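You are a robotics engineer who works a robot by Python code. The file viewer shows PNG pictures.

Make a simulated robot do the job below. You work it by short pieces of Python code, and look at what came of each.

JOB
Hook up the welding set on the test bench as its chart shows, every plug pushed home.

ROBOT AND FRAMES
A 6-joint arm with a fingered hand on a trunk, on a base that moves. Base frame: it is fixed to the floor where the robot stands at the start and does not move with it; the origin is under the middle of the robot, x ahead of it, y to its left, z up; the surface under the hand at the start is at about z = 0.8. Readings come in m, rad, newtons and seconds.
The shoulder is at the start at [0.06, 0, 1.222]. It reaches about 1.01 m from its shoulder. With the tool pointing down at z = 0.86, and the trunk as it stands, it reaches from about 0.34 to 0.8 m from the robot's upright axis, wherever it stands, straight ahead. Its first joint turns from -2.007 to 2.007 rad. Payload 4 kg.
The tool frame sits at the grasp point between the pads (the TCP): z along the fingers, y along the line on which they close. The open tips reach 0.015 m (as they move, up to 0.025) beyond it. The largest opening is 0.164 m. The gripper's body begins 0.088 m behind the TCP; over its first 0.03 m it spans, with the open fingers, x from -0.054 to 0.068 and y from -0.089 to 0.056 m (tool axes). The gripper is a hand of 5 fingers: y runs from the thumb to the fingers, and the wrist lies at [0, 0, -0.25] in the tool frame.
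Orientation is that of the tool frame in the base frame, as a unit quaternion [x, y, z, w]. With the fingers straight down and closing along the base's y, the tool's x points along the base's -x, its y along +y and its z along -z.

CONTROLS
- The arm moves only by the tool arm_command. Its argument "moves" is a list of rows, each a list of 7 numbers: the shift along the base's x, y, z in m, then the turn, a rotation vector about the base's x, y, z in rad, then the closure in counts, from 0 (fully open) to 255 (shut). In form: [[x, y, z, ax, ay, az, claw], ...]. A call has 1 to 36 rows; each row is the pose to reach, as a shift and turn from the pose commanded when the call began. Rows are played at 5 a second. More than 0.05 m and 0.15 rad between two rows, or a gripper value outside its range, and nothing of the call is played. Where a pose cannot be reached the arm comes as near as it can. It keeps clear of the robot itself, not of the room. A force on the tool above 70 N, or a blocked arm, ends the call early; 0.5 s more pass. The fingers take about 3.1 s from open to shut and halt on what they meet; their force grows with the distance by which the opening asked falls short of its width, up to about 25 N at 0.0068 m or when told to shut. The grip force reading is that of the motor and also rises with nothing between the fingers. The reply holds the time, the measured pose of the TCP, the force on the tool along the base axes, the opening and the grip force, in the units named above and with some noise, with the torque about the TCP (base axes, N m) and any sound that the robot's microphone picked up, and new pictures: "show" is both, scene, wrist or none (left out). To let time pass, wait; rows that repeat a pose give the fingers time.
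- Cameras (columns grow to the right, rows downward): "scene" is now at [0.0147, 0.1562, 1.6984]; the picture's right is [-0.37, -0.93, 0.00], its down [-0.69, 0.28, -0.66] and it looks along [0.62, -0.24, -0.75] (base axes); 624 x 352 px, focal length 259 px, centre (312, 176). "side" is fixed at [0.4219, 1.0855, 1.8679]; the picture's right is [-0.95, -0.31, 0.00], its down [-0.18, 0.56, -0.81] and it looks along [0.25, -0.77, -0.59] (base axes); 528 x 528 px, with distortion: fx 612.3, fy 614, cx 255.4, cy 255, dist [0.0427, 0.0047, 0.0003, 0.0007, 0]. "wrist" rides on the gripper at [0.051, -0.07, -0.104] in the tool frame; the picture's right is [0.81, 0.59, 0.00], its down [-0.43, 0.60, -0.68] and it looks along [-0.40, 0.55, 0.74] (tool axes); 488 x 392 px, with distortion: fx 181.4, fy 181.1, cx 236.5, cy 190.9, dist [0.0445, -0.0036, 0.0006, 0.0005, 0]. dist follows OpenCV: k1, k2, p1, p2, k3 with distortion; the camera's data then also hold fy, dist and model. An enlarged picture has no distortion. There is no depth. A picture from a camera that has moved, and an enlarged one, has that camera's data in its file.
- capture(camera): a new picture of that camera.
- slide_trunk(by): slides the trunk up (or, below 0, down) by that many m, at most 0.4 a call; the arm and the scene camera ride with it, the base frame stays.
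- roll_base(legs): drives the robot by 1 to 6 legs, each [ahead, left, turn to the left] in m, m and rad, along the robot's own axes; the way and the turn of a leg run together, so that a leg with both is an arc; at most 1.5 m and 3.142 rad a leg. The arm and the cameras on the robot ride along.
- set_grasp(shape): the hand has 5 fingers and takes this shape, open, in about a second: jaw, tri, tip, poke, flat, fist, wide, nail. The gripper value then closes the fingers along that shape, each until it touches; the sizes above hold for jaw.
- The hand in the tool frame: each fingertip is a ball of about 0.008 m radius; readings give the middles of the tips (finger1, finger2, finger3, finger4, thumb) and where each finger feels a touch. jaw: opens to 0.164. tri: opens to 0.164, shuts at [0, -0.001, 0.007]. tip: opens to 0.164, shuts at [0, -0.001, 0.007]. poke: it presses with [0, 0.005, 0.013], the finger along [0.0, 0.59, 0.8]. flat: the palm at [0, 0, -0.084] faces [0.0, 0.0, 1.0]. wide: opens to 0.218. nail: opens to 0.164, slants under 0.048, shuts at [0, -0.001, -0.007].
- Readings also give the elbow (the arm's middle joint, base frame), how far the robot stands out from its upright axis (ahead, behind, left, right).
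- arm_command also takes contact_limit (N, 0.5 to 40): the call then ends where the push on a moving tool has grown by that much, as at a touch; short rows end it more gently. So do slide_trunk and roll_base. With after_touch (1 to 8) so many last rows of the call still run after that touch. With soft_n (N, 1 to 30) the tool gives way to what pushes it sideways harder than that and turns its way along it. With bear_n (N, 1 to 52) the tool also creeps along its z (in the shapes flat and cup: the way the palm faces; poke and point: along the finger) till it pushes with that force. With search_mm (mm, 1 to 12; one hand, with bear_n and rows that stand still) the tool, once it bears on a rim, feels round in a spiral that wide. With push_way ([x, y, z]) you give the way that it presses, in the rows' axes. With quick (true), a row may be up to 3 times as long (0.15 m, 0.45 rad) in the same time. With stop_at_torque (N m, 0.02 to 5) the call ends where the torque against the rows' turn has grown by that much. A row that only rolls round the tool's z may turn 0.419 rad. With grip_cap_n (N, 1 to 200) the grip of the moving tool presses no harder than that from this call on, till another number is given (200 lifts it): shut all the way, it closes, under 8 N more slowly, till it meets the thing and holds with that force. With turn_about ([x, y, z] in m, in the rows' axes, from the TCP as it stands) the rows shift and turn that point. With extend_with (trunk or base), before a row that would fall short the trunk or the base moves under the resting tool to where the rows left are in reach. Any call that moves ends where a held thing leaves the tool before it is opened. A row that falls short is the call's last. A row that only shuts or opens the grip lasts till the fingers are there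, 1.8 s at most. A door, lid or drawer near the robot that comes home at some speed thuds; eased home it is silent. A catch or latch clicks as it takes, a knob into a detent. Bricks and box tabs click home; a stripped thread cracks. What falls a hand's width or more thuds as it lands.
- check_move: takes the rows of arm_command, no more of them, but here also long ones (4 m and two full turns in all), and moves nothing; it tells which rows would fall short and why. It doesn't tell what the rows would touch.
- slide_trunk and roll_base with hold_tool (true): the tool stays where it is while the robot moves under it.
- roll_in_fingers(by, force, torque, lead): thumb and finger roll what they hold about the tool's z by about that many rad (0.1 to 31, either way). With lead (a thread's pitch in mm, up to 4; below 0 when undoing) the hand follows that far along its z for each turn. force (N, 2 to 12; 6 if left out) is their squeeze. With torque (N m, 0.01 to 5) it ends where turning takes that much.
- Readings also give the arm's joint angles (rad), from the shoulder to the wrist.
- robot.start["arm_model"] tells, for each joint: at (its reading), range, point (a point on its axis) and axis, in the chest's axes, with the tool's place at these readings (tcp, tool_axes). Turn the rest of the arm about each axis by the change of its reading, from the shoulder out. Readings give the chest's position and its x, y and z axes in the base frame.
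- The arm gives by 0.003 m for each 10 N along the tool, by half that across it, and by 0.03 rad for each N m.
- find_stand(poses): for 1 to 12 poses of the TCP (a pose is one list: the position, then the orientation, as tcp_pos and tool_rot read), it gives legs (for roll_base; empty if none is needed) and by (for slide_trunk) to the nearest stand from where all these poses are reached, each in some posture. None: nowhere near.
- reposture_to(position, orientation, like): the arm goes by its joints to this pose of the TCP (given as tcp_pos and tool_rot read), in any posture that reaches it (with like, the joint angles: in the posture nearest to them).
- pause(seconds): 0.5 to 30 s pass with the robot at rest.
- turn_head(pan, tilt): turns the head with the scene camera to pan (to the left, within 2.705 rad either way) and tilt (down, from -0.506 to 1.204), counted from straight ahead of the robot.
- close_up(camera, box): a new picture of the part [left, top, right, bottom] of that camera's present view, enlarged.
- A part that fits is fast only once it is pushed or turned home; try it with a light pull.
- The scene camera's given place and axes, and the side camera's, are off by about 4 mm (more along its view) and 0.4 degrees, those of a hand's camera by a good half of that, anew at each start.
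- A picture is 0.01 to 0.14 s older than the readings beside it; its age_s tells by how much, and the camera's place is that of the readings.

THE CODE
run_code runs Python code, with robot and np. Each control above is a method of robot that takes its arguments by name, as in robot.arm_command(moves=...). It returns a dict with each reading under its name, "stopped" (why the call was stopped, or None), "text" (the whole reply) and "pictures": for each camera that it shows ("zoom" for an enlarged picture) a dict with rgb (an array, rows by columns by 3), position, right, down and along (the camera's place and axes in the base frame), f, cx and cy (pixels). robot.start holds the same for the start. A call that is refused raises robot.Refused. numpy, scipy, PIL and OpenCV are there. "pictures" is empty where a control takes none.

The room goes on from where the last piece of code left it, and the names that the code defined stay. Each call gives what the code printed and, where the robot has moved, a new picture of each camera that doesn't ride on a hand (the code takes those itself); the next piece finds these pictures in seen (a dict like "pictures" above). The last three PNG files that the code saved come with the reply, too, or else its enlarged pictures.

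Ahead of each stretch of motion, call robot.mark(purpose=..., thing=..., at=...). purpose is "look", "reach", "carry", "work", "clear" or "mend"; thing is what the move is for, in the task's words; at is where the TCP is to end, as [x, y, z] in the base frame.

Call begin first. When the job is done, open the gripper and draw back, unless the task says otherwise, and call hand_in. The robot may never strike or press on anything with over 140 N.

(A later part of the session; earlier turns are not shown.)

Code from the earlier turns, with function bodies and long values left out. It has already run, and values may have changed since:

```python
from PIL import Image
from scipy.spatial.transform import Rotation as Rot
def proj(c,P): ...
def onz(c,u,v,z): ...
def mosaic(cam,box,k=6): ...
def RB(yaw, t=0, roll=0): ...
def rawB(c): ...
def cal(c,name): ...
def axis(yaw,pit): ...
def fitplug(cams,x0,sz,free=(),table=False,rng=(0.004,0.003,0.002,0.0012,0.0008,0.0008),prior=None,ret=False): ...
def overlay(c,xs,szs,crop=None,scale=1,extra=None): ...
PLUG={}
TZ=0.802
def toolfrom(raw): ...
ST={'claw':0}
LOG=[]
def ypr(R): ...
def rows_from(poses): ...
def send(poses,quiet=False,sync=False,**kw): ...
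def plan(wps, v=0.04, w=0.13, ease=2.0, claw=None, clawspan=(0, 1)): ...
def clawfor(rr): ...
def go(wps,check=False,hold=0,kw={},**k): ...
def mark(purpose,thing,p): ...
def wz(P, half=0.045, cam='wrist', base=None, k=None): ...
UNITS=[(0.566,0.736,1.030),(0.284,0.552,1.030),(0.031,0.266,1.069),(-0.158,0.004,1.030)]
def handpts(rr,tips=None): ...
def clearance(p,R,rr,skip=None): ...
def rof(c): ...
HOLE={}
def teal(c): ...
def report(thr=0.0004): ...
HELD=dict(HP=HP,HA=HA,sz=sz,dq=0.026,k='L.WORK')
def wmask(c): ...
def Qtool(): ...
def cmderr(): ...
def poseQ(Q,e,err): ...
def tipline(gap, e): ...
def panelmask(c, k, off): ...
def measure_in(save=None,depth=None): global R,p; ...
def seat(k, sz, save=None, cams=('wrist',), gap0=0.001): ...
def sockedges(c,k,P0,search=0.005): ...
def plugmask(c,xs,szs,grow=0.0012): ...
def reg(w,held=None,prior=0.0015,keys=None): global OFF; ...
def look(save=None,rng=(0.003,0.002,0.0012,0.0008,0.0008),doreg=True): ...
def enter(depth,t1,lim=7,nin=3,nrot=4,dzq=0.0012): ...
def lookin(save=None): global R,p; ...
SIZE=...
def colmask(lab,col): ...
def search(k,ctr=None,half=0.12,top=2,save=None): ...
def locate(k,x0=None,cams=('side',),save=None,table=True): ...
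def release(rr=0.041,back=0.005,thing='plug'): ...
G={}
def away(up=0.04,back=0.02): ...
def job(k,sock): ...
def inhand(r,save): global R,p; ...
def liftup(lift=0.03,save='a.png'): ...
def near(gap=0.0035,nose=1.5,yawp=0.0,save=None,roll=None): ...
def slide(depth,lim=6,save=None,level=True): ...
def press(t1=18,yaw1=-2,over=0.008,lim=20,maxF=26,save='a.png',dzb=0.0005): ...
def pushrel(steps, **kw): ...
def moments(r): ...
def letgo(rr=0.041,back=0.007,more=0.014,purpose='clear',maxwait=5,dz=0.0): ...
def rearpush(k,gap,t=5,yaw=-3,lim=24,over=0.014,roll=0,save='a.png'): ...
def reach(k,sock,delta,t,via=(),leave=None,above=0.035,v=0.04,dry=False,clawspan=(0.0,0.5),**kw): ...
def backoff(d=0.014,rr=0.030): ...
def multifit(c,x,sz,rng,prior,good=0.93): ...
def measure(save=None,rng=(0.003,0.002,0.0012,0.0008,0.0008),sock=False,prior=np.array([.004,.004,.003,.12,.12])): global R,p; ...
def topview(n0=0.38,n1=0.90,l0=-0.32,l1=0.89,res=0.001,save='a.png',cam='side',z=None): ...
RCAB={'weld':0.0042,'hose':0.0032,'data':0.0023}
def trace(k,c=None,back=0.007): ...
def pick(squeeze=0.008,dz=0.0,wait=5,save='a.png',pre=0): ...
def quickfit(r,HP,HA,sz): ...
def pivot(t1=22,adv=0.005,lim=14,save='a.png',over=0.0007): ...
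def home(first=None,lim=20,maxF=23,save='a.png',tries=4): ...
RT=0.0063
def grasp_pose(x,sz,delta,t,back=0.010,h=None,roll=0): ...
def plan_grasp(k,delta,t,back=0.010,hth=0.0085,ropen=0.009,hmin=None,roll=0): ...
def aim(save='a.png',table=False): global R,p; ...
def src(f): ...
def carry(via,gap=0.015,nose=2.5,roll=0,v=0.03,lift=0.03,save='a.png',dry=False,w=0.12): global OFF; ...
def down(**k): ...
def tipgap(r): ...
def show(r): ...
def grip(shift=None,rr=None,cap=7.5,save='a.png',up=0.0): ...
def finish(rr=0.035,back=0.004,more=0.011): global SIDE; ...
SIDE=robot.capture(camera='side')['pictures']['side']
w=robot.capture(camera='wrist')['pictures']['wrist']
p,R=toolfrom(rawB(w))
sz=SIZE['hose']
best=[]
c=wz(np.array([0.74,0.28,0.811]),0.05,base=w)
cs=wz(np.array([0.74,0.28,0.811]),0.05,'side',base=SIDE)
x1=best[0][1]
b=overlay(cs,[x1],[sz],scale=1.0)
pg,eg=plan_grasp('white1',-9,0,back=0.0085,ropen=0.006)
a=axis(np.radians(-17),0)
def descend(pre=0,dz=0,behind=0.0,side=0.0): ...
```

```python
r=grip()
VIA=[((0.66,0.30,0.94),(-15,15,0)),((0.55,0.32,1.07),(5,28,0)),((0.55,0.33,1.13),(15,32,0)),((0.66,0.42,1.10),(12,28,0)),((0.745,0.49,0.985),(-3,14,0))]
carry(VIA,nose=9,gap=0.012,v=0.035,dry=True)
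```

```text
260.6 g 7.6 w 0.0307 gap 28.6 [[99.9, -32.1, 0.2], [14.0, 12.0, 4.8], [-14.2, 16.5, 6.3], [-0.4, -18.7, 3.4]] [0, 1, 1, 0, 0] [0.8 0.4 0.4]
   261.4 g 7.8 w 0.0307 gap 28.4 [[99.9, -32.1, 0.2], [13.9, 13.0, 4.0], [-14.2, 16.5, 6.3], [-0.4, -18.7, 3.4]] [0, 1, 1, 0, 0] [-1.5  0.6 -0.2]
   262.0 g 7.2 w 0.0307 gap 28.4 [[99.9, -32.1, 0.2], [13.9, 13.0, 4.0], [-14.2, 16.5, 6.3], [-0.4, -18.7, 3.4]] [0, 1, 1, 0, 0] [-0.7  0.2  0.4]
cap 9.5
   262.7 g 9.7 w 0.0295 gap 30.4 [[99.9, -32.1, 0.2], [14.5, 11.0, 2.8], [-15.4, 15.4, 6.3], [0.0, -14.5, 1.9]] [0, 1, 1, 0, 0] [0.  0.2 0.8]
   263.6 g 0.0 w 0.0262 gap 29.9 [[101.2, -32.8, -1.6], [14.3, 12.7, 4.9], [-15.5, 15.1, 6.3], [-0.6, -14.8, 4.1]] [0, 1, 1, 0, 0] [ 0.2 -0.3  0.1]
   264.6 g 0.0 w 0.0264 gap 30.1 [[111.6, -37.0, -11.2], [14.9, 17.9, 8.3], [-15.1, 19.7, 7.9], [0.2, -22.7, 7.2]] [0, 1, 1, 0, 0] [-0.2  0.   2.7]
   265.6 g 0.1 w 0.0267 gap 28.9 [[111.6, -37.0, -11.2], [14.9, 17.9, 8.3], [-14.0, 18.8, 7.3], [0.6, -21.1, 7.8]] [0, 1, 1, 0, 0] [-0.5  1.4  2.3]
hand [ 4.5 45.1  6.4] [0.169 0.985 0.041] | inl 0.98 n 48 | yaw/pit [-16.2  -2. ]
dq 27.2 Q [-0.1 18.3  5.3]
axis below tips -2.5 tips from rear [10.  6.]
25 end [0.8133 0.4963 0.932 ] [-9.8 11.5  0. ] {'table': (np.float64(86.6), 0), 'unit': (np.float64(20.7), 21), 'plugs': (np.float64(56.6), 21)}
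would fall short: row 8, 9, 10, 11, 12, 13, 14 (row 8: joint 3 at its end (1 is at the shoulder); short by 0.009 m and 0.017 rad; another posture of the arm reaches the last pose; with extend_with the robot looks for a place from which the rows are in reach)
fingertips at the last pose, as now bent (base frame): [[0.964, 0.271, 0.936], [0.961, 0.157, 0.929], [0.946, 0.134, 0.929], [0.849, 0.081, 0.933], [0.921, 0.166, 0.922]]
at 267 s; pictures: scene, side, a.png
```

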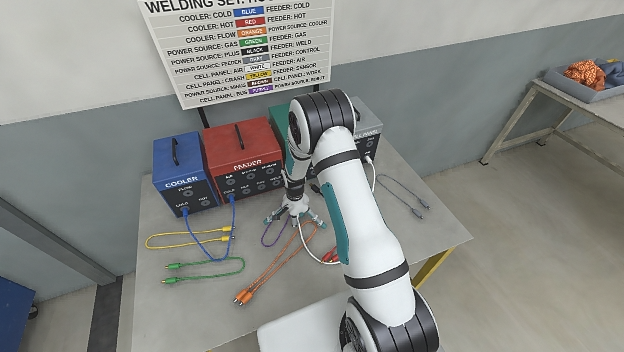

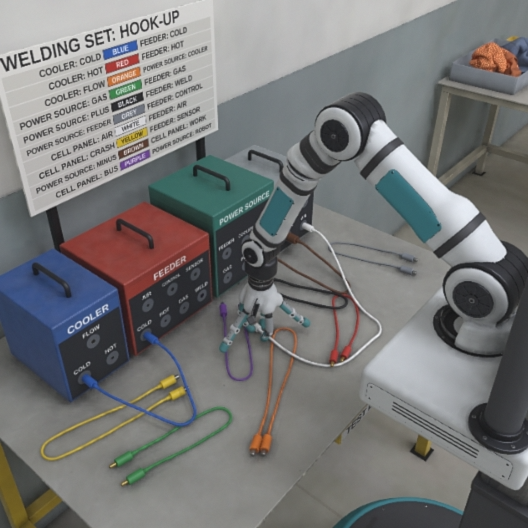

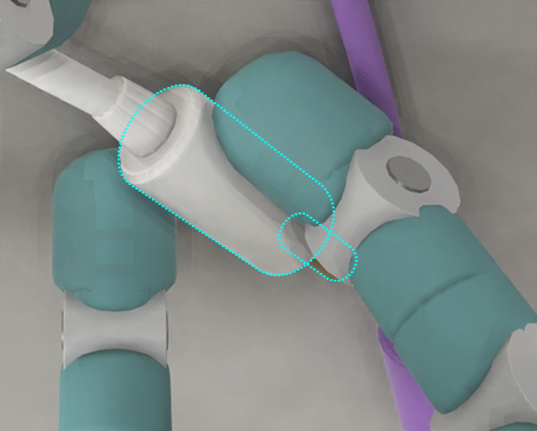

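```python
for VIA in([((0.66,0.30,0.94),(-15,10,0)),((0.58,0.33,1.06),(3,14,0)),((0.58,0.36,1.13),(12,16,0)),((0.67,0.43,1.10),(10,20,0)),((0.745,0.49,0.985),(-3,14,0))],
           [((0.66,0.30,0.94),(-15,8,0)),((0.59,0.33,1.06),(3,8,0)),((0.59,0.37,1.13),(12,10,0)),((0.67,0.43,1.10),(10,18,0)),((0.745,0.49,0.985),(-3,14,0))],
           [((0.66,0.30,0.94),(-15,10,0)),((0.61,0.33,1.06),(3,14,0)),((0.61,0.37,1.14),(12,16,0)),((0.68,0.43,1.10),(10,20,0)),((0.745,0.49,0.985),(-3,14,0))]):
    carry(VIA,nose=9,gap=0.012,v=0.035,dry=True); print('--')
```

```text
23 end [0.8133 0.4963 0.932 ] [-9.8 11.5  0. ] {'table': (np.float64(90.8), 0), 'unit': (np.float64(20.7), 19), 'plugs': (np.float64(56.6), 19)}
--
23 end [0.8133 0.4963 0.932 ] [-9.8 11.5  0. ] {'table': (np.float64(89.3), 0), 'unit': (np.float64(20.7), 19), 'plugs': (np.float64(56.6), 19)}
--
23 end [0.8133 0.4963 0.932 ] [-9.8 11.5  0. ] {'table': (np.float64(87.5), 0), 'unit': (np.float64(20.7), 19), 'plugs': (np.float64(56.6), 19)}
--
at 267 s; pictures: scene, side
```

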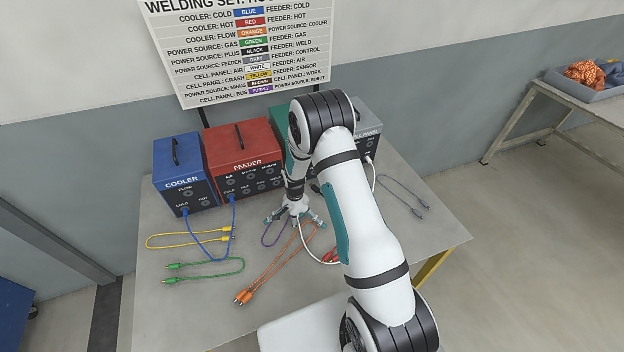

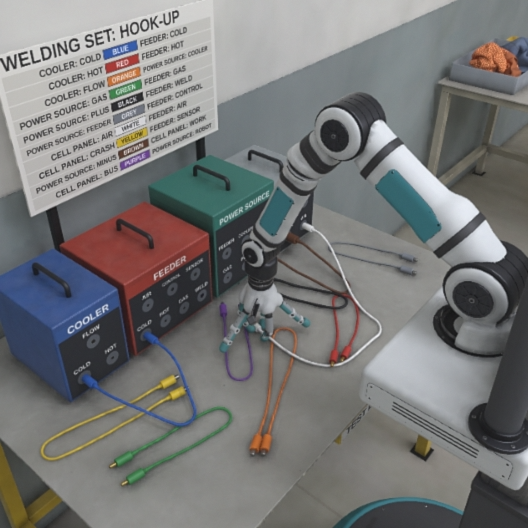

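```python
VIA=[((0.66,0.30,0.94),(-15,10,0)),((0.58,0.33,1.06),(3,14,0)),((0.58,0.36,1.13),(12,16,0)),((0.67,0.43,1.10),(10,20,0)),((0.745,0.49,0.985),(-3,14,0))]
r=carry(VIA,nose=9,gap=0.013,v=0.027,w=0.10)
```

```text
29 end [0.8123 0.4963 0.932 ] [-9.8 11.5  0. ] {'table': (np.float64(73.4), 0), 'unit': (np.float64(21.7), 25), 'plugs': (np.float64(56.9), 25)}
t 273.2 p [0.8117 0.4963 0.9302] ytr [-9.7 11.5  0.1] F [ 0.2 -0.5 -0.4] w 0.0275 g 0.2 | touch: [-, [0.0093, 0.0173, 0.0079], [-0.0084, 0.0161, 0.0083], -, -] ; joints allow a turn about the tool's z of: [2.269, -3.665] ; heard: thud
[[0.0131, 0.0167, 0.006], [-0.014, 0.0167, 0.0074]]
hand [ 3.4 44.2  7. ] [0.134 0.99  0.054] | inl 0.96 n 49 | yaw/pit [-2.   8.4]
OFF [ 0.7 -0.6  0.8] sd [0. 0. 0.] {'C.HOT': (147, 0.11), 'F.AIR': (29, 0.09), 'F.SENSOR': (142, 0.22), 'F.COLD': (66, 0.11), 'F.HOT': (23, 0.12), 'F.GAS': (161, 0.13)}
   -> tip-S [-14.9  -1.8  -4. ]
dq 27.8
at 273 s; pictures: scene, side, a.png
```

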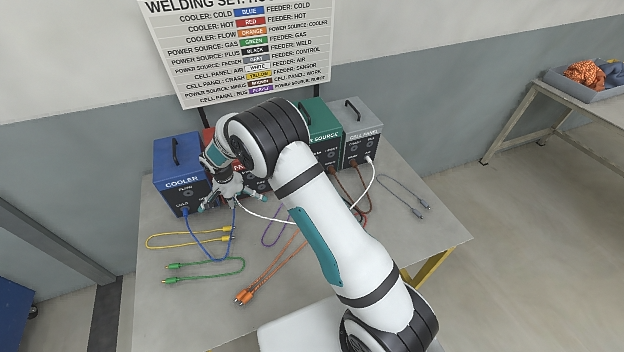

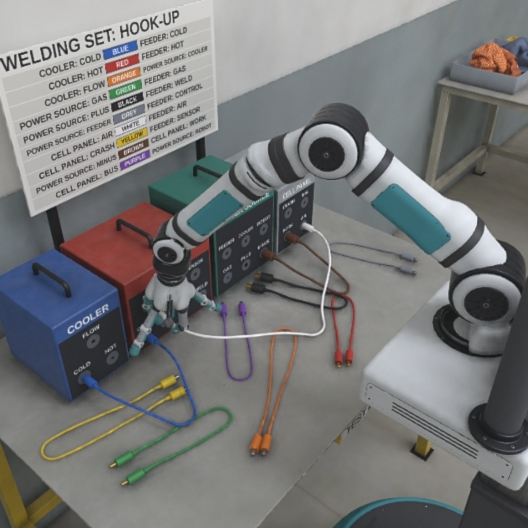

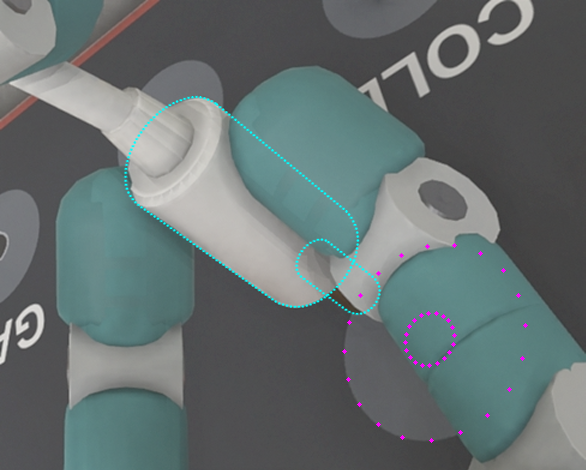

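```python
tip=near(nose=8,yawp=0.5,gap=0.003,save='b.png')
if np.hypot(tip[1],tip[2])<0.0025: gap=slide(0.0055,level=False,lim=5,save='a.png')
```

```text
t 274.7 p [0.8217 0.4947 0.9351] ytr [-7.2 11.1  0. ] F [0.2 0.8 0.9] w 0.0262 g 0.0 | touch: [-, [0.0089, 0.0175, 0.0079], [-0.0089, 0.0162, 0.0082], -, -] ; joints allow a turn about the tool's z of: [2.269, -3.491]
hand [ 3.7 44.3  6.9] [0.141 0.989 0.043] | inl 0.98 n 43 | yaw/pit [1.  8.4]
OFF [-1.1 -0.4  0.2] sd [0. 0. 0.] {'C.HOT': (140, 0.32), 'F.AIR': (28, 0.18), 'F.CONTROL': (97, 0.15), 'F.SENSOR': (148, 0.19), 'F.COLD': (61, 0.11), 'F.HOT': (28, 0.12), 'F.GAS': (146, 0.22)}
   -> tip-S [-4.2  0.5  1.2]
knuckle room 12.9
t 276.2 p [0.8293 0.4956 0.9337] ytr [-7.5 10.9  0. ] F [-1.5 -1.  -1.4] w 0.0259 g 0.1 | touch: [-, [0.0089, 0.0174, 0.0071], [-0.0096, 0.0157, 0.0069], -, -] ; joints allow a turn about the tool's z of: [2.443, -3.491]
[[0.013, 0.0164, 0.0064], [-0.0125, 0.0158, 0.0072]]
OFF [-0.1 -1.4  0.2] sd [0. 0. 0.] {'C.HOT': (137, 0.33), 'F.AIR': (29, 0.3), 'F.CONTROL': (140, 0.2), 'F.SENSOR': (89, 0.26), 'F.COLD': (58, 0.17), 'F.HOT': (29, 0.12), 'F.GAS': (152, 0.25)}
hand [ 3.1 44.1  7.5] [0.137 0.989 0.047] | inl 0.95 n 44 | face gap 10.5, axis at panel [-0.6 -0.4] yaw/pit [0.7 8. ]
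at 276 s; pictures: scene, side, b.png, a.png
```

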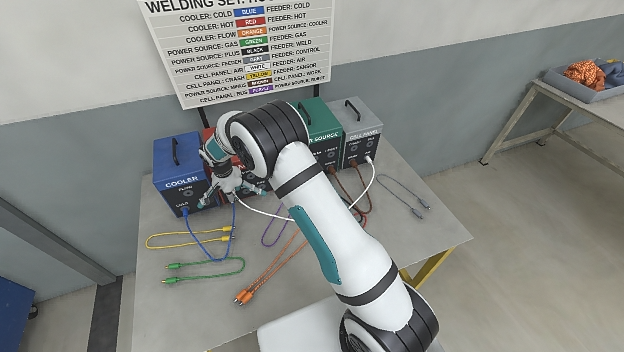

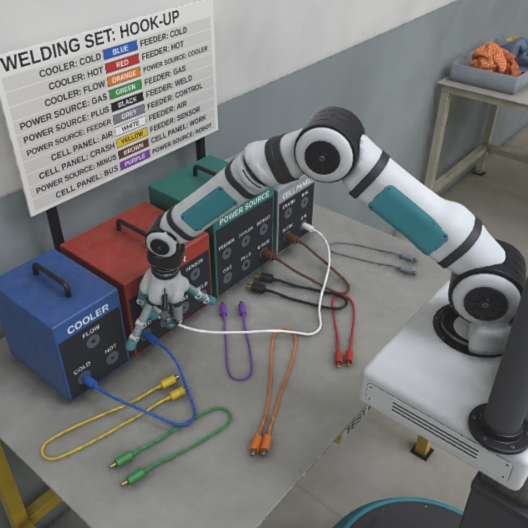

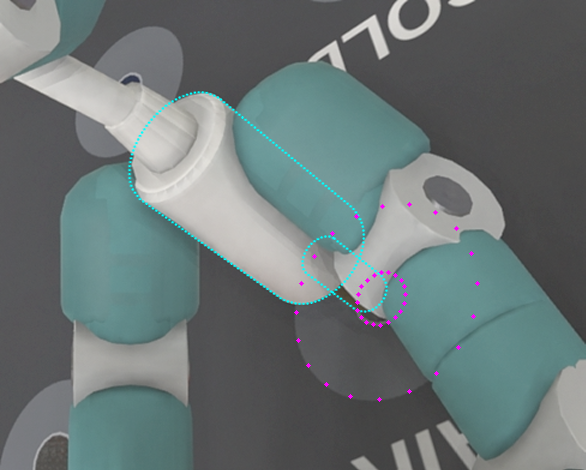

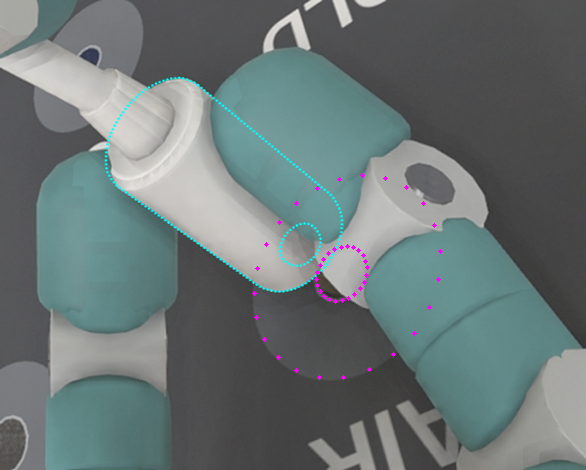

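```python
gap=pivot(t1=21,save=None)
if 'snap' not in LOG[-1]['text']: gap=home(save='c.png')
if 'snap' in LOG[-1]['text'] and gap<0.0015: r=finish()
```

```text
t 278.0 p [0.8341 0.4955 0.9361] ytr [-7.3 20.8 -0. ] F [-2.6 -1.4 -2.6] w 0.0265 g 0.1 | touch: [-, [0.009, 0.0143, 0.0067], [-0.0092, 0.0136, 0.0065], -, -] ; joints allow a turn about the tool's z of: [2.094, -3.84]
[[0.0127, 0.0151, 0.0062], [-0.013, 0.0155, 0.0062]]
   moment at socket [-0.01  0.01  0.09]
OFF [ 1.3  0.2 -0.5] sd [0. 0. 0.] {'C.HOT': (173, 0.14), 'F.AIR': (24, 0.06), 'F.CONTROL': (140, 0.22), 'F.SENSOR': (30, 0.14), 'F.COLD': (63, 0.13), 'F.GAS': (77, 0.1)}
hand [ 3.6 40.7 14.6] [0.15  0.944 0.293] | inl 1.00 n 38 | face gap 6.1, axis at panel [-0.  -0.3] yaw/pit [1.3 3.6]
t 280.6 p [0.8452 0.4951 0.938 ] ytr [-7.2 20.7 -0.1] F [-11.5  -0.2  -1.3] w 0.0256 g 0.0 | touch: [-, [0.0092, 0.0128, 0.0061], [-0.0087, 0.0124, 0.0056], -, -] ; joints allow a turn about the tool's z of: [2.094, -3.84] ; heard: snap
[[0.0135, 0.0122, 0.0049], [-0.0127, 0.0132, 0.0057]]
   moment at socket [-0.03  0.   -0.03]
OFF [ 1.5 -0.9 -0.4] sd [0. 0. 0.] {'C.HOT': (179, 0.21), 'F.AIR': (24, 0.05), 'F.CONTROL': (167, 0.3), 'F.COLD': (66, 0.14), 'F.GAS': (25, 0.22)}
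hand [ 3.4 36.7 14. ] [0.139 0.932 0.336] | inl 1.00 n 39 | face gap -0.0, axis at panel [0.1 0.1] yaw/pit [0.6 1. ]
t 282.9 p [0.8332 0.4962 0.9416] ytr [-7.2 21.9  0.2] F [-2.2 -1.1  3.8] w 0.054 g 0.1 | mean force: [-3.93, 3.03, 2.3] ; touch: [-, [0.006, 0.0372, 0.0143], -, -, -] ; joints allow a turn about the tool's z of: [2.094, -3.84]
[[0.0094, 0.0363, 0.0055], [-0.02, 0.0279, 0.0057]]
283.4 [[0.0205, 0.0325, 0.008], [-0.02, 0.0279, 0.0057]] [ 0.1 -0.8 -0.7] False False
OFF [ 1.6 -0.2  0.4] sd [0. 0. 0.] {'C.HOT': (180, 0.22), 'F.AIR': (43, 0.14), 'F.CONTROL': (176, 0.11), 'F.SENSOR': (124, 0.13), 'F.COLD': (66, 0.11), 'F.HOT': (126, 0.11), 'F.GAS': (180, 0.17)}
F.AIR face-S [-0.8  0.1  0.2] [1.  1.5] inl 1.00 n 76
6 ['L.WORK', 'P.MINUS', 'F.COLD', 'C.COLD', 'L.AIR', 'F.AIR']
at 283 s; pictures: scene, side, c.png, b.png, a.png
```

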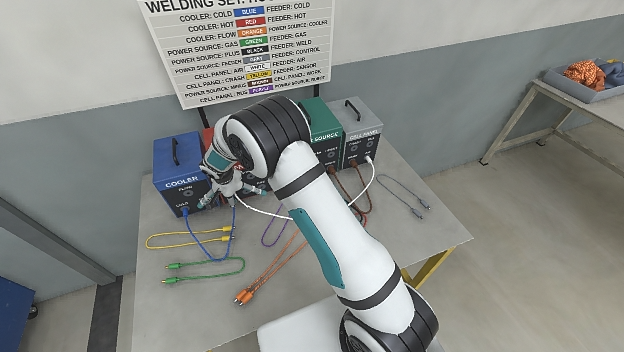

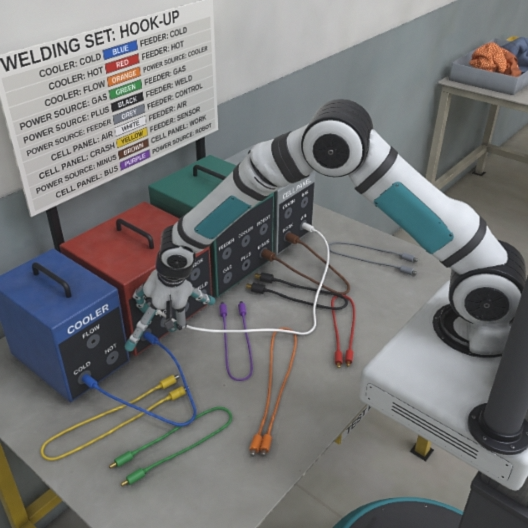

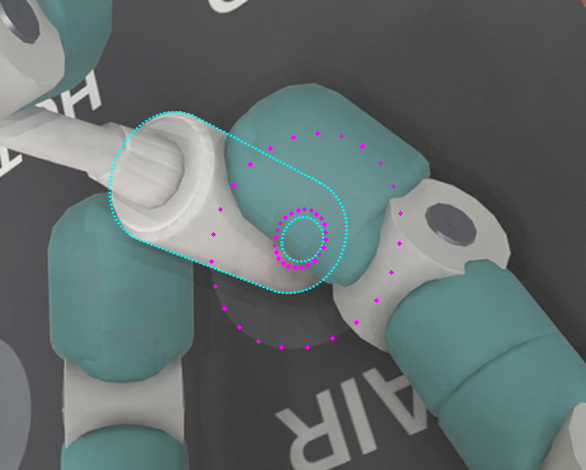

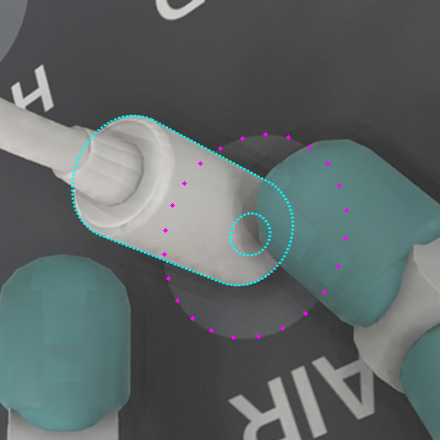

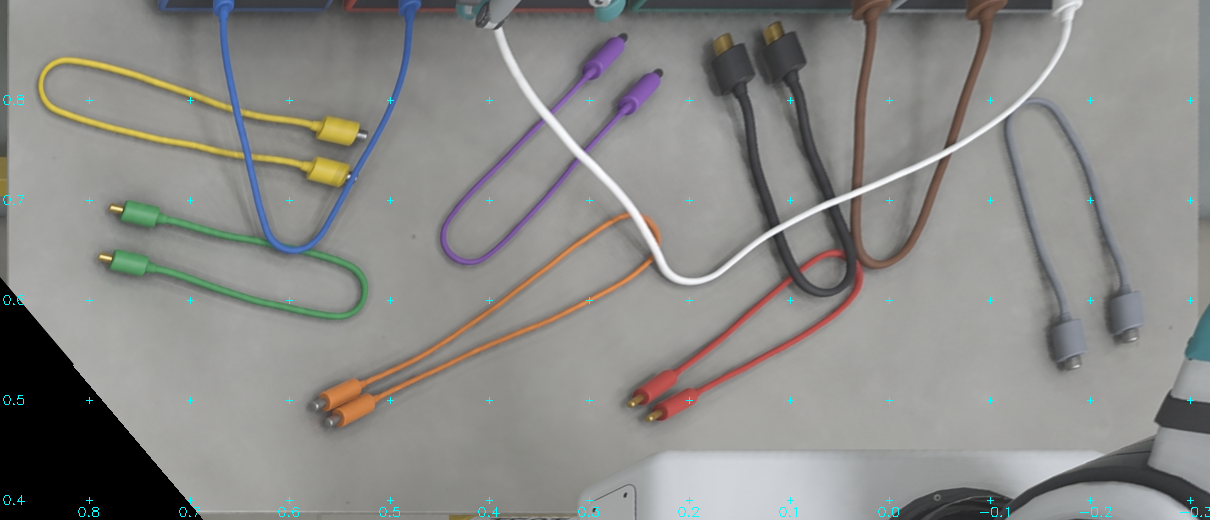

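```python
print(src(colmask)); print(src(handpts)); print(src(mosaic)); print(RCAB,UNITS,HOLE)
locate('purple1'); locate('purple2',save='b.png'); trace('purple1'); trace('purple2')
cs=cal(mosaic('side',[130,200,400,400],k=3),'side'); cc=cal(mosaic('scene',[180,130,420,290],k=3.5),'scene')
print(cs['rgb'].shape,cc['rgb'].shape)
Image.fromarray(cs['rgb']).save('a.png'); Image.fromarray(cc['rgb']).save('c.png')
```

```text
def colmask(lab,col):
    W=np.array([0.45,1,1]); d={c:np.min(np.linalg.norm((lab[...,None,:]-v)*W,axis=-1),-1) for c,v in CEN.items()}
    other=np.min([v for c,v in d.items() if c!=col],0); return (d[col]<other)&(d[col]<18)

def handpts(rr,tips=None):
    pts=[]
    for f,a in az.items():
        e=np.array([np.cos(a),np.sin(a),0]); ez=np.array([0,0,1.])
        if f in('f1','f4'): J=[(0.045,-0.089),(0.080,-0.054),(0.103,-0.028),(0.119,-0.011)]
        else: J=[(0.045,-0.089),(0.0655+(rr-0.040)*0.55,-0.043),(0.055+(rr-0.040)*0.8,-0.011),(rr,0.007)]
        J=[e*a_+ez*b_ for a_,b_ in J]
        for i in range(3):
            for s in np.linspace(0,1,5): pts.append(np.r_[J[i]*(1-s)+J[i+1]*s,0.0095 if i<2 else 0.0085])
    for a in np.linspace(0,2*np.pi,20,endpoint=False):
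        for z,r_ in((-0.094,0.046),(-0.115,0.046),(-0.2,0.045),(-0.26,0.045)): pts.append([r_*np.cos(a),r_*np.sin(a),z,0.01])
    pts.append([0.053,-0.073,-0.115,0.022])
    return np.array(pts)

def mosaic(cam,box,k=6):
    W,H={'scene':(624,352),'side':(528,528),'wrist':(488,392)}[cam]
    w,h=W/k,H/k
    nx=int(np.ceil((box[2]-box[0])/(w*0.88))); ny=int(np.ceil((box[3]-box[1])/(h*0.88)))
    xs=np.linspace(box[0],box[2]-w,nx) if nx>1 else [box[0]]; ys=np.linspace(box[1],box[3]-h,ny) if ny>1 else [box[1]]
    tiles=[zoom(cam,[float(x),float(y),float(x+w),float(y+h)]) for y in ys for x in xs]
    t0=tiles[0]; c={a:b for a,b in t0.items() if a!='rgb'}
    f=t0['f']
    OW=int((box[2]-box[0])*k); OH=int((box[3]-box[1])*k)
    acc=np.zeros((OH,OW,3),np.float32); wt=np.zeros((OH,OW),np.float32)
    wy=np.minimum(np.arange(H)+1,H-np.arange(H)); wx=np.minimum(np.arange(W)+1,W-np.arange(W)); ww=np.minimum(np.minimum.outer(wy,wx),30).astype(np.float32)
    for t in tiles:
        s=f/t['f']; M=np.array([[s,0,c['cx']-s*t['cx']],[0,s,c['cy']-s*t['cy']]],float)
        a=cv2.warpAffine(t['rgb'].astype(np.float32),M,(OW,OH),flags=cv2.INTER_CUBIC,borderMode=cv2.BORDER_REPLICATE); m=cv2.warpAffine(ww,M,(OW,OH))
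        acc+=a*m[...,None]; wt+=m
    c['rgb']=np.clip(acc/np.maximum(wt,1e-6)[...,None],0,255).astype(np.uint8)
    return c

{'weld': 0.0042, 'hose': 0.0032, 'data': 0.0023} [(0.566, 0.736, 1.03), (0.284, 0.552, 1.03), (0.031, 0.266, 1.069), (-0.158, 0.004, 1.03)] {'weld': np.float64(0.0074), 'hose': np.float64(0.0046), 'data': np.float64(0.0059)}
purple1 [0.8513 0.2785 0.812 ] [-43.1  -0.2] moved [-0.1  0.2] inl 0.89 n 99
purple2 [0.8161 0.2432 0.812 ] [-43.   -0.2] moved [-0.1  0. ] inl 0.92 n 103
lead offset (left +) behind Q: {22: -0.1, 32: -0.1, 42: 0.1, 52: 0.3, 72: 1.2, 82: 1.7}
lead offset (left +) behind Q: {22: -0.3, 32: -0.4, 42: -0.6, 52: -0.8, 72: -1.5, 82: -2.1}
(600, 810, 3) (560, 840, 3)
at 283 s; pictures: b.png, a.png, c.png
```

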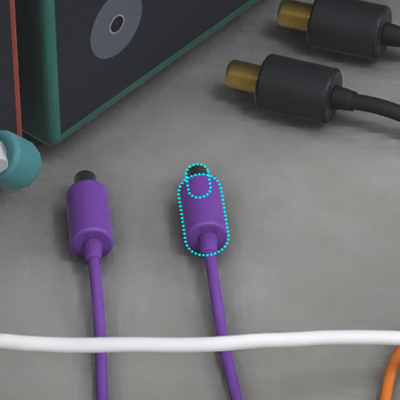

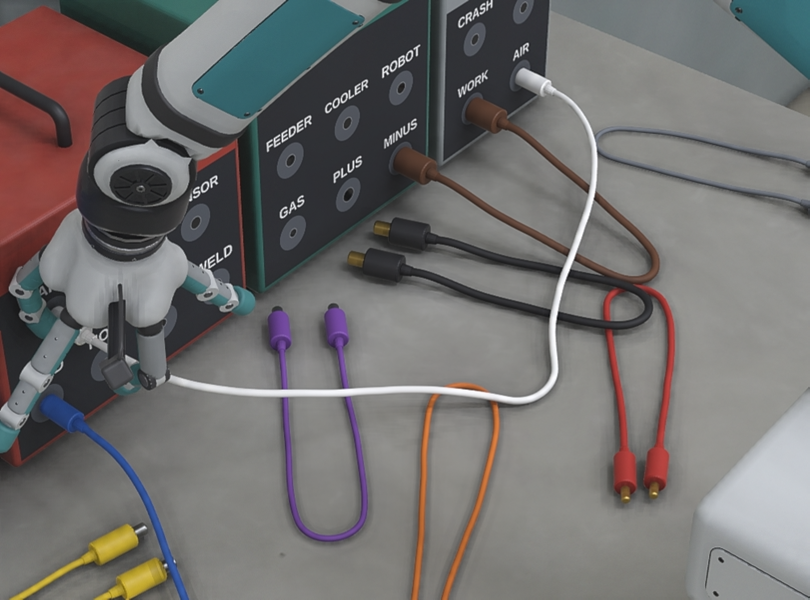

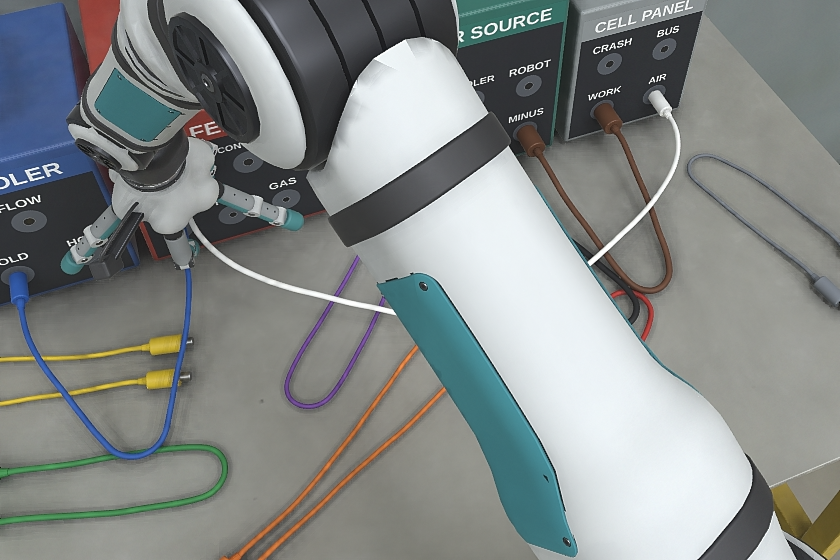

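```python
from scipy.interpolate import splprep,splev
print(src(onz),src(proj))
def dens(P,n=200):
    P=np.array(P,float); t,_=splprep(P.T,s=0,k=min(3,len(P)-1)); return np.array(splev(np.linspace(0,1,n),t)).T
def tri_lead(c1,px1,c2,px2,zr=(0.803,0.95)):
    Q2=np.vstack([dens(q,300) for q in px2]); out=[]
    for uv in px1:
        zs=np.arange(zr[0],zr[1],0.001); P=np.array([onz(c1,uv,z) for z in zs]); U=proj(c2,P); d=np.linalg.norm(U[:,None]-Q2[None],axis=2).min(1); i=d.argmin(); out.append(np.r_[P[i],d[i]])
    return np.array(out)
try:
    W_=tri_lead(cs,[(175,380),(210,388),(250,392),(300,393),(350,392),(400,390),(440,391),(580,240),(592,190),(593,150),(580,112)],cc,[[(193,225),(205,245),(240,270),(300,291),(395,312)],[(590,264),(630,228),(665,185),(678,150),(670,116)]])
    print(np.round(W_,3))
except Exception as e: print(e)
```

```text
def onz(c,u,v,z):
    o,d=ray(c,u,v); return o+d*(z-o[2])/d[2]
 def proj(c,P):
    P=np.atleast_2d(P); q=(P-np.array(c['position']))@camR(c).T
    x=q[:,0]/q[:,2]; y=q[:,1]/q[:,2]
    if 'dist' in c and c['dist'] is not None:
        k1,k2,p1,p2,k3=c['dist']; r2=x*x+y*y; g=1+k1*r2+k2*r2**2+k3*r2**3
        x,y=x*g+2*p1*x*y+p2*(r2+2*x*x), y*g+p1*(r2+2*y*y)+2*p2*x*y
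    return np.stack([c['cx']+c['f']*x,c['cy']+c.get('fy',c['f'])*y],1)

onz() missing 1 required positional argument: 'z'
at 283 s; pictures: none, as the robot has not moved
```

```python
def tri_lead(c1,px1,c2,px2,zr=(0.803,0.95)):
    Q2=np.vstack([dens(q,300) for q in px2]); out=[]
    for uv in px1:
        zs=np.arange(zr[0],zr[1],0.001); P=np.array([onz(c1,uv[0],uv[1],z) for z in zs]); U=proj(c2,P); d=np.linalg.norm(U[:,None]-Q2[None],axis=2).min(1); i=d.argmin(); out.append(np.r_[P[i],d[i]])
    return np.array(out)
W_=tri_lead(cs,[(175,380),(210,388),(250,392),(300,393),(350,392),(400,390),(440,391),(580,240),(592,190),(593,150),(580,112)],cc,[[(193,225),(205,245),(240,270),(300,291),(395,312)],[(590,264),(630,228),(665,185),(678,150),(670,116)]])
print(np.round(W_,3))
print([np.round(onz(cs,u,v,z),3) for u,v,z in((440,391,0.82),(490,398,0.811),(530,399,0.806),(552,375,0.807),(557,310,0.815))])
```

```text
[[ 0.776  0.47   0.917  0.314]
 [ 0.759  0.45   0.904  0.135]
 [ 0.744  0.423  0.89   0.349]
 [ 0.727  0.383  0.871  0.163]
 [ 0.713  0.34   0.85   0.319]
 [ 0.684  0.311  0.849  6.16 ]
 [ 0.641  0.314  0.876 28.733]
 [ 0.697  0.039  0.834  0.131]
 [ 0.735 -0.036  0.83   0.157]
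 [ 0.765 -0.079  0.839  0.186]
 [ 0.802 -0.108  0.853  0.286]]
[array([0.678, 0.266, 0.82 ]), array([0.646, 0.238, 0.811]), array([0.623, 0.213, 0.806]), array([0.626, 0.178, 0.807]), array([0.667, 0.114, 0.815])]
at 283 s; pictures: none, as the robot has not moved
```

```python
LEADS={'white':dens([(0.849,0.494,0.937),(0.81,0.488,0.931),(0.776,0.47,0.917),(0.744,0.423,0.89),(0.727,0.383,0.871),(0.713,0.34,0.85),(0.695,0.295,0.83),(0.678,0.266,0.82),(0.646,0.238,0.811),(0.623,0.213,0.806),(0.626,0.178,0.807),(0.66,0.118,0.82),(0.697,0.039,0.834),(0.735,-0.036,0.83),(0.765,-0.079,0.839),(0.802,-0.108,0.853),(0.849,-0.118,0.857)],150),
'blue':dens([(0.849,0.512,0.857),(0.80,0.514,0.848),(0.72,0.545,0.818),(0.66,0.575,0.808),(0.65,0.60,0.81),(0.67,0.625,0.81),(0.74,0.66,0.825),(0.80,0.685,0.85),(0.849,0.69,0.857)],90),
'brown':dens([(0.849,0.071,0.857),(0.80,0.066,0.85),(0.72,0.045,0.82),(0.65,0.03,0.807),(0.635,0.01,0.807),(0.66,-0.015,0.807),(0.73,-0.03,0.822),(0.80,-0.04,0.85),(0.849,-0.04,0.857)],90)}
clearance0=clearance
def clearance(p,R,rr,skip=None):
    out=clearance0(p,R,rr,skip); H=handpts(rr); P=p+H[:,:3]@R.T
    for k,L in LEADS.items(): out[k]=(np.linalg.norm(P[:,None]-L[None],axis=2).min(1)-H[:,3]).min()-0.0035
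    return out
def pathclear(poses,skip=None):
    cl=[clearance(p,R,rof(c),skip) for p,R,c in poses]; return {k:(round(float(min(c[k] for c in cl))*1000),int(np.argmin([c[k] for c in cl]))) for k in cl[0] if min(c[k] for c in cl)<0.04}
def reach(k,sock,delta,t,via=(),leave=None,above=0.035,v=0.04,dry=False,clawspan=(0.0,0.5),behind=0.0,**kw):
    job(k,sock); pg,eg=plan_grasp(k,delta,t,**kw)
    if via: eg=(eg[0]+360*np.round((via[-1][1][0]-eg[0])/360),eg[1],eg[2]); G['eg']=eg
    ST['yaw']=ypr(ST['R'])[0] if abs(ST['yaw'])<170 else ST['yaw']
    wps=(away() if leave is None else leave)+[(np.array(a_,float),e_) for a_,e_ in via]+[(pg+[0,0,above]-axis(PLUG[k][0][3],0)*behind,eg)]
    poses,_=plan(wps,v=v,claw=clawfor(G['ro']),clawspan=clawspan); print(len(poses),pathclear(poses[2:]),'at grasp',pathclear([(pg,RB(*eg),poses[-1][2])]))
    t=robot.check_move(moves=rows_from(poses+[(pg,RB(*eg),poses[-1][2])]))['text']
    if not t.startswith('every row is in reach'): print(t); return None
    if dry: return
    mark('reach',G['thing'],pg); r=go(wps,v=v,claw=clawfor(G['ro']),clawspan=clawspan,hold=1); print(r['fingertips'][1:3]); aim(); return r
VIA=[((0.775,0.39,0.985),(-20,6,0)),((0.777,0.29,0.905),(-30,0,0))]
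reach('purple2','P.ROBOT',11,0,via=VIA,back=0.0085,ropen=0.007,dry=True)
```

```text
grasp [0.7779 0.2731 0.8173] [-32.   0.   0.] h 8.5 rc 27.3 thumb at -10.8
12 {'table': (34, 9), 'unit': (34, 8), 'plugs': (38, 0), 'white': (29, 9)} at grasp {'table': (-1, 0), 'unit': (34, 0), 'white': (16, 0)}
at 283 s; pictures: scene, side
```

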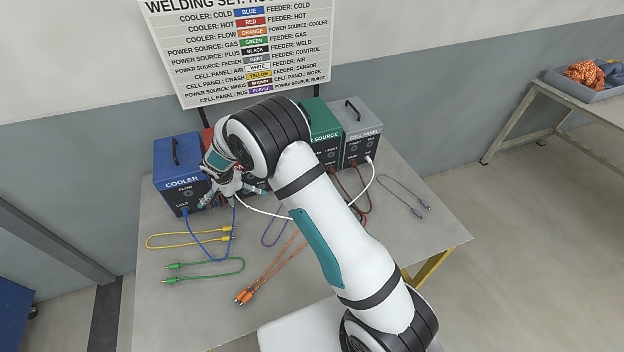

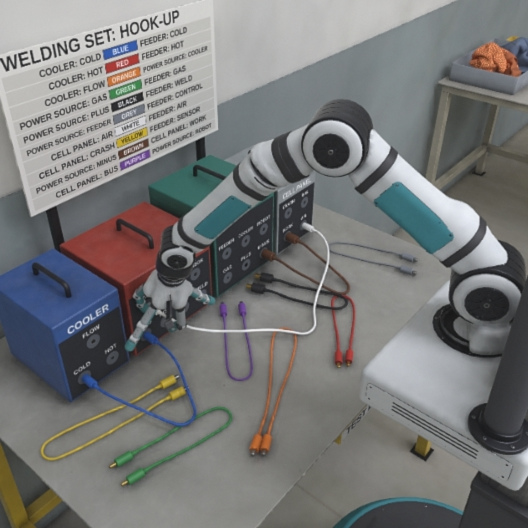

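```python
r=reach('purple2','P.ROBOT',11,0,via=VIA,back=0.0085,ropen=0.007,v=0.035)
def ok(): return G['inl']>0.9 and np.linalg.norm((G['x']-PLUG[G['k']][0])[:2])<0.004 and abs(G['x'][3]-PLUG[G['k']][0][3])<0.07
if ok(): r=down(dz=-0.0008)
```

```text
grasp [0.7779 0.2731 0.8173] [-32.   0.   0.] h 8.5 rc 27.3 thumb at -10.8
13 {'table': (34, 10), 'unit': (32, 0), 'plugs': (39, 1), 'white': (29, 10)} at grasp {'table': (-1, 0), 'unit': (34, 0), 'white': (16, 0)}
t 286.7 p [0.775  0.2743 0.854 ] ytr [-31.8  -0.1   0. ] F [ 0.2 -0.8  0.8] w 0.0526 g 0.1 | joints allow a turn about the tool's z of: [2.443, -3.491]
[[0.0198, 0.0275, 0.0073], [-0.02, 0.0279, 0.0057]]
aim purple2 d [ 2.2 -0.1 -2. ] [-0.  -1.1] inl 1.00 n 100 track [-1.8  2.9  0.5] [ 0.3 -0.2  0. ]
t 288.7 p [0.777  0.2718 0.8161] ytr [-31.9   0.1   0.1] F [-0.3 -0.2  3.7] w 0.0527 g 0.0 | touch: [-, [0.0203, 0.0267, 0.0164], -, -, [-0.0005, -0.036, 0.016]] ; joints allow a turn about the tool's z of: [2.443, -3.491]
[[0.0198, 0.0275, 0.0073], [-0.02, 0.0279, 0.0057]]
aim purple2 d [ 1.2 -0.7 -1.2] [-0.3 -1.4] inl 0.97 n 101 track [-2.5  0.5 -0.6] [0.2 0.1 0. ]
corr tool [ 0.8  0.4 -2.5] yaw err -0.4 face [-4.6 48.4  3.8]
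at 289 s; pictures: scene, side, a.png
```

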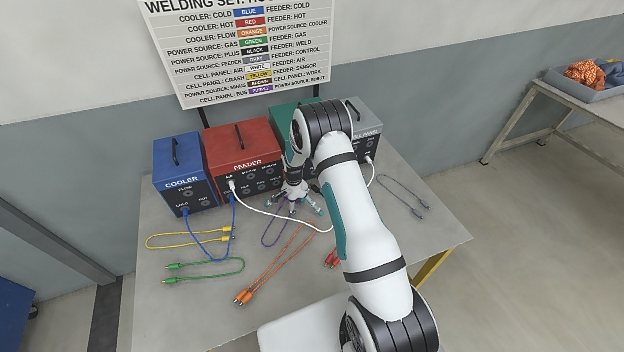

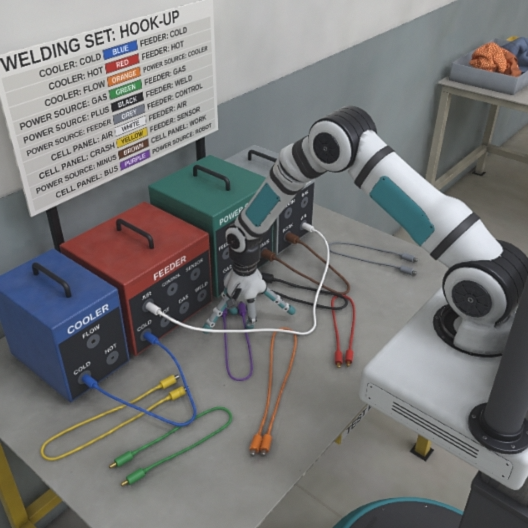

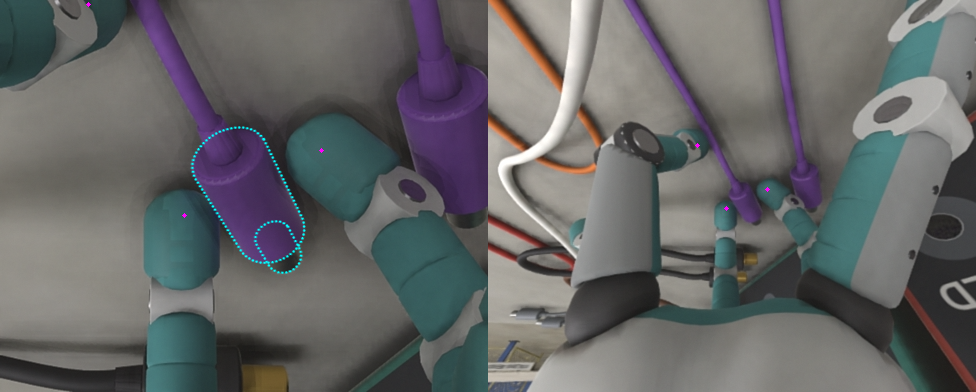

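```python
def grip(shift=None,rr=None,cap=10,save='a.png',up=None):
    sz=PLUG[G['k']][1]; rr=(sz[0]+RT)/0.5878-0.005 if rr is None else rr
    if shift is None: shift=R@np.array([G['d'][0],G['d'][1],0])
    if up is None: up=float(np.clip((LOG[-1]['wrist_force'][2]-0.8)*0.0004,0,0.002))
    shift=shift+[0,0,up]
    c1=clawfor(rr); p0=ST['p'].copy(); want=2*(sz[0]+RT)*1000-1.4
    r=send([(p0+shift,ST['R'],c1)],grip_cap_n=cap,quiet=True); show(r); calm=0
    for i in range(8):
        r=robot.pause(seconds=0.5); LOG.append(r); show(r)
        if r['finger_force']>2:
            calm=0
            if i in(0,2,4): cap+=2; r=send([(ST['p'],ST['R'],c1)],grip_cap_n=cap,quiet=True); print('cap',cap); show(r)
        else:
            calm+=1
            if (tipgap(r)<want and r['fingertips'][0][0]>0.110) or calm>=3: break
    if not('touch' in r and all(t is not None for t in r['touch'][1:3])): print('NO GRIP'); return r
    inhand(r,save); tips=np.array(r['fingertips'])[1:3]; rear=HELD['HP']-HELD['HA']*sz[1]
    print('axis below tips %.1f'%((Qtool()[2]-tips[:,2].mean())*1000),'tips from rear',np.round((tips-rear)@HELD['HA']*1000,1)); return r
r=grip()
VIA=[((0.775,0.245,0.905),(-22,3,0)),((0.775,0.12,0.945),(3,8,0))]
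carry(VIA,nose=9,gap=0.012,v=0.025,w=0.10,dry=True)
```

```text
289.4 g 8.7 w 0.0341 gap 33.3 [[112.0, -36.8, -11.1], [16.3, 20.3, 7.2], [-17.0, 20.5, 5.8], [-0.6, -24.4, 7.4]] [0, 1, 1, 0, 0] [-0.1 -0.1  2.6]
   290.2 g 10.6 w 0.0308 gap 31.5 [[97.7, -31.9, 0.4], [15.8, 14.5, 6.0], [-15.6, 13.7, 4.0], [-0.2, -15.0, 1.8]] [0, 1, 1, 0, 0] [-0.7 -0.1  0.4]
cap 12
   291.4 g 0.0 w 0.0287 gap 31.2 [[89.4, -29.2, 5.2], [15.8, 14.5, 6.0], [-15.3, 13.6, 4.3], [-0.2, -14.7, 3.1]] [0, 1, 1, 0, 0] [-0.4 -0.8  0.1]
   291.9 g 0.0 w 0.0277 gap 32.1 [[109.0, -35.5, -8.4], [16.2, 17.8, 8.6], [-15.9, 19.1, 8.0], [-0.1, -25.0, 8.0]] [0, 1, 1, 0, 1] [-0.5 -0.1  3.7]
   292.7 g 0.0 w 0.0285 gap 31.3 [[113.6, -37.6, -11.3], [15.5, 19.1, 8.5], [-15.8, 18.7, 7.9], [0.0, -24.2, 6.8]] [0, 1, 1, 0, 0] [-1.5  1.1  2.7]
   293.2 g 0.1 w 0.0271 gap 30.3 [[113.6, -37.6, -11.3], [15.5, 19.1, 8.5], [-14.8, 19.2, 7.4], [0.2, -22.2, 6.7]] [0, 1, 1, 0, 0] [-0.4  0.4  1.8]
hand [-5.2 43.7  5. ] [-0.199  0.98   0.028] | inl 0.96 n 55 | yaw/pit [-43.4  -1.5]
dq 25.0 Q [-0.3 19.2  4.3]
axis below tips -3.7 tips from rear [ 6.9 13. ]
15 end [0.816  0.0667 0.9317] [11.6 10.8  0. ] {'unit': (16, 11)}
at 293 s; pictures: scene, side, a.png
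```

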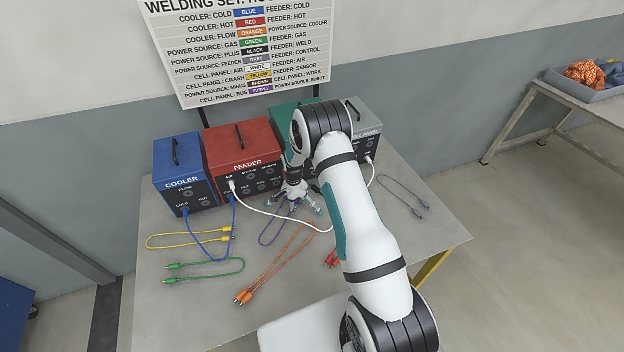

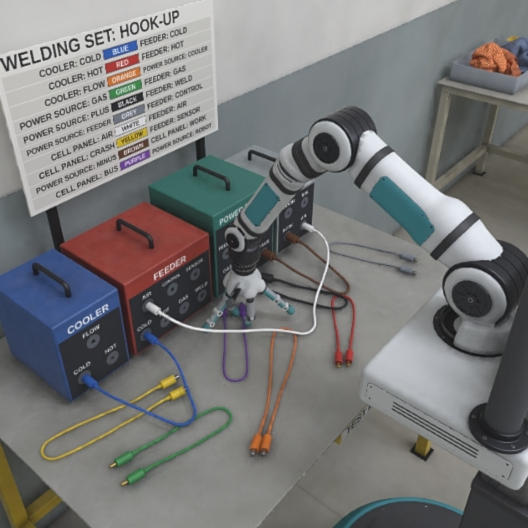

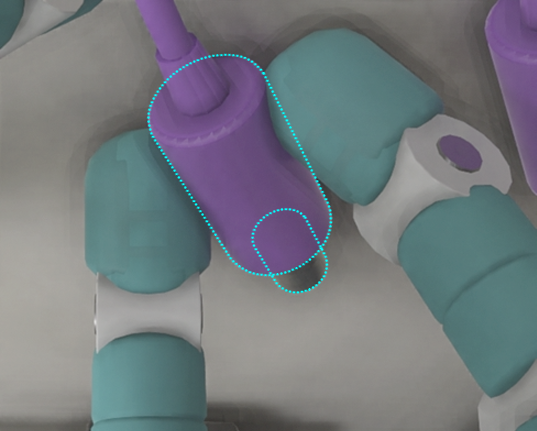

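```python
r=carry(VIA,nose=10,gap=0.012,v=0.025,w=0.10)
```

```text
15 end [0.8161 0.0667 0.9308] [11.7 11.9  0. ] {'unit': (17, 11)}
t 297.4 p [0.8116 0.0676 0.9317] ytr [11.4 11.9  0.1] F [-0.5  0.4 -0.8] w 0.0284 g 0.0 | touch: [-, [0.0098, 0.0169, 0.007], [-0.009, 0.0188, 0.007], -, -] ; joints allow a turn about the tool's z of: [3.665, -2.269]
[[0.0133, 0.018, 0.0073], [-0.0138, 0.0179, 0.007]]
hand [-4.2 42.9  4.7] [-0.157  0.987  0.02 ] | inl 0.98 n 48 | yaw/pit [ 2.4 10.5]
OFF [ 1.2 -0.4 -0.2] sd [0. 0. 0.] {'P.FEEDER': (123, 0.18), 'P.COOLER': (26, 0.16), 'P.ROBOT': (116, 0.17), 'P.PLUS': (152, 0.1), 'P.MINUS': (18, 0.12), 'L.CRASH': (85, 0.21), 'L.WORK': (38, 0.22)}
   -> tip-S [-17.6   2.   -0.1]
dq 25.2
at 297 s; pictures: scene, side, a.png
```

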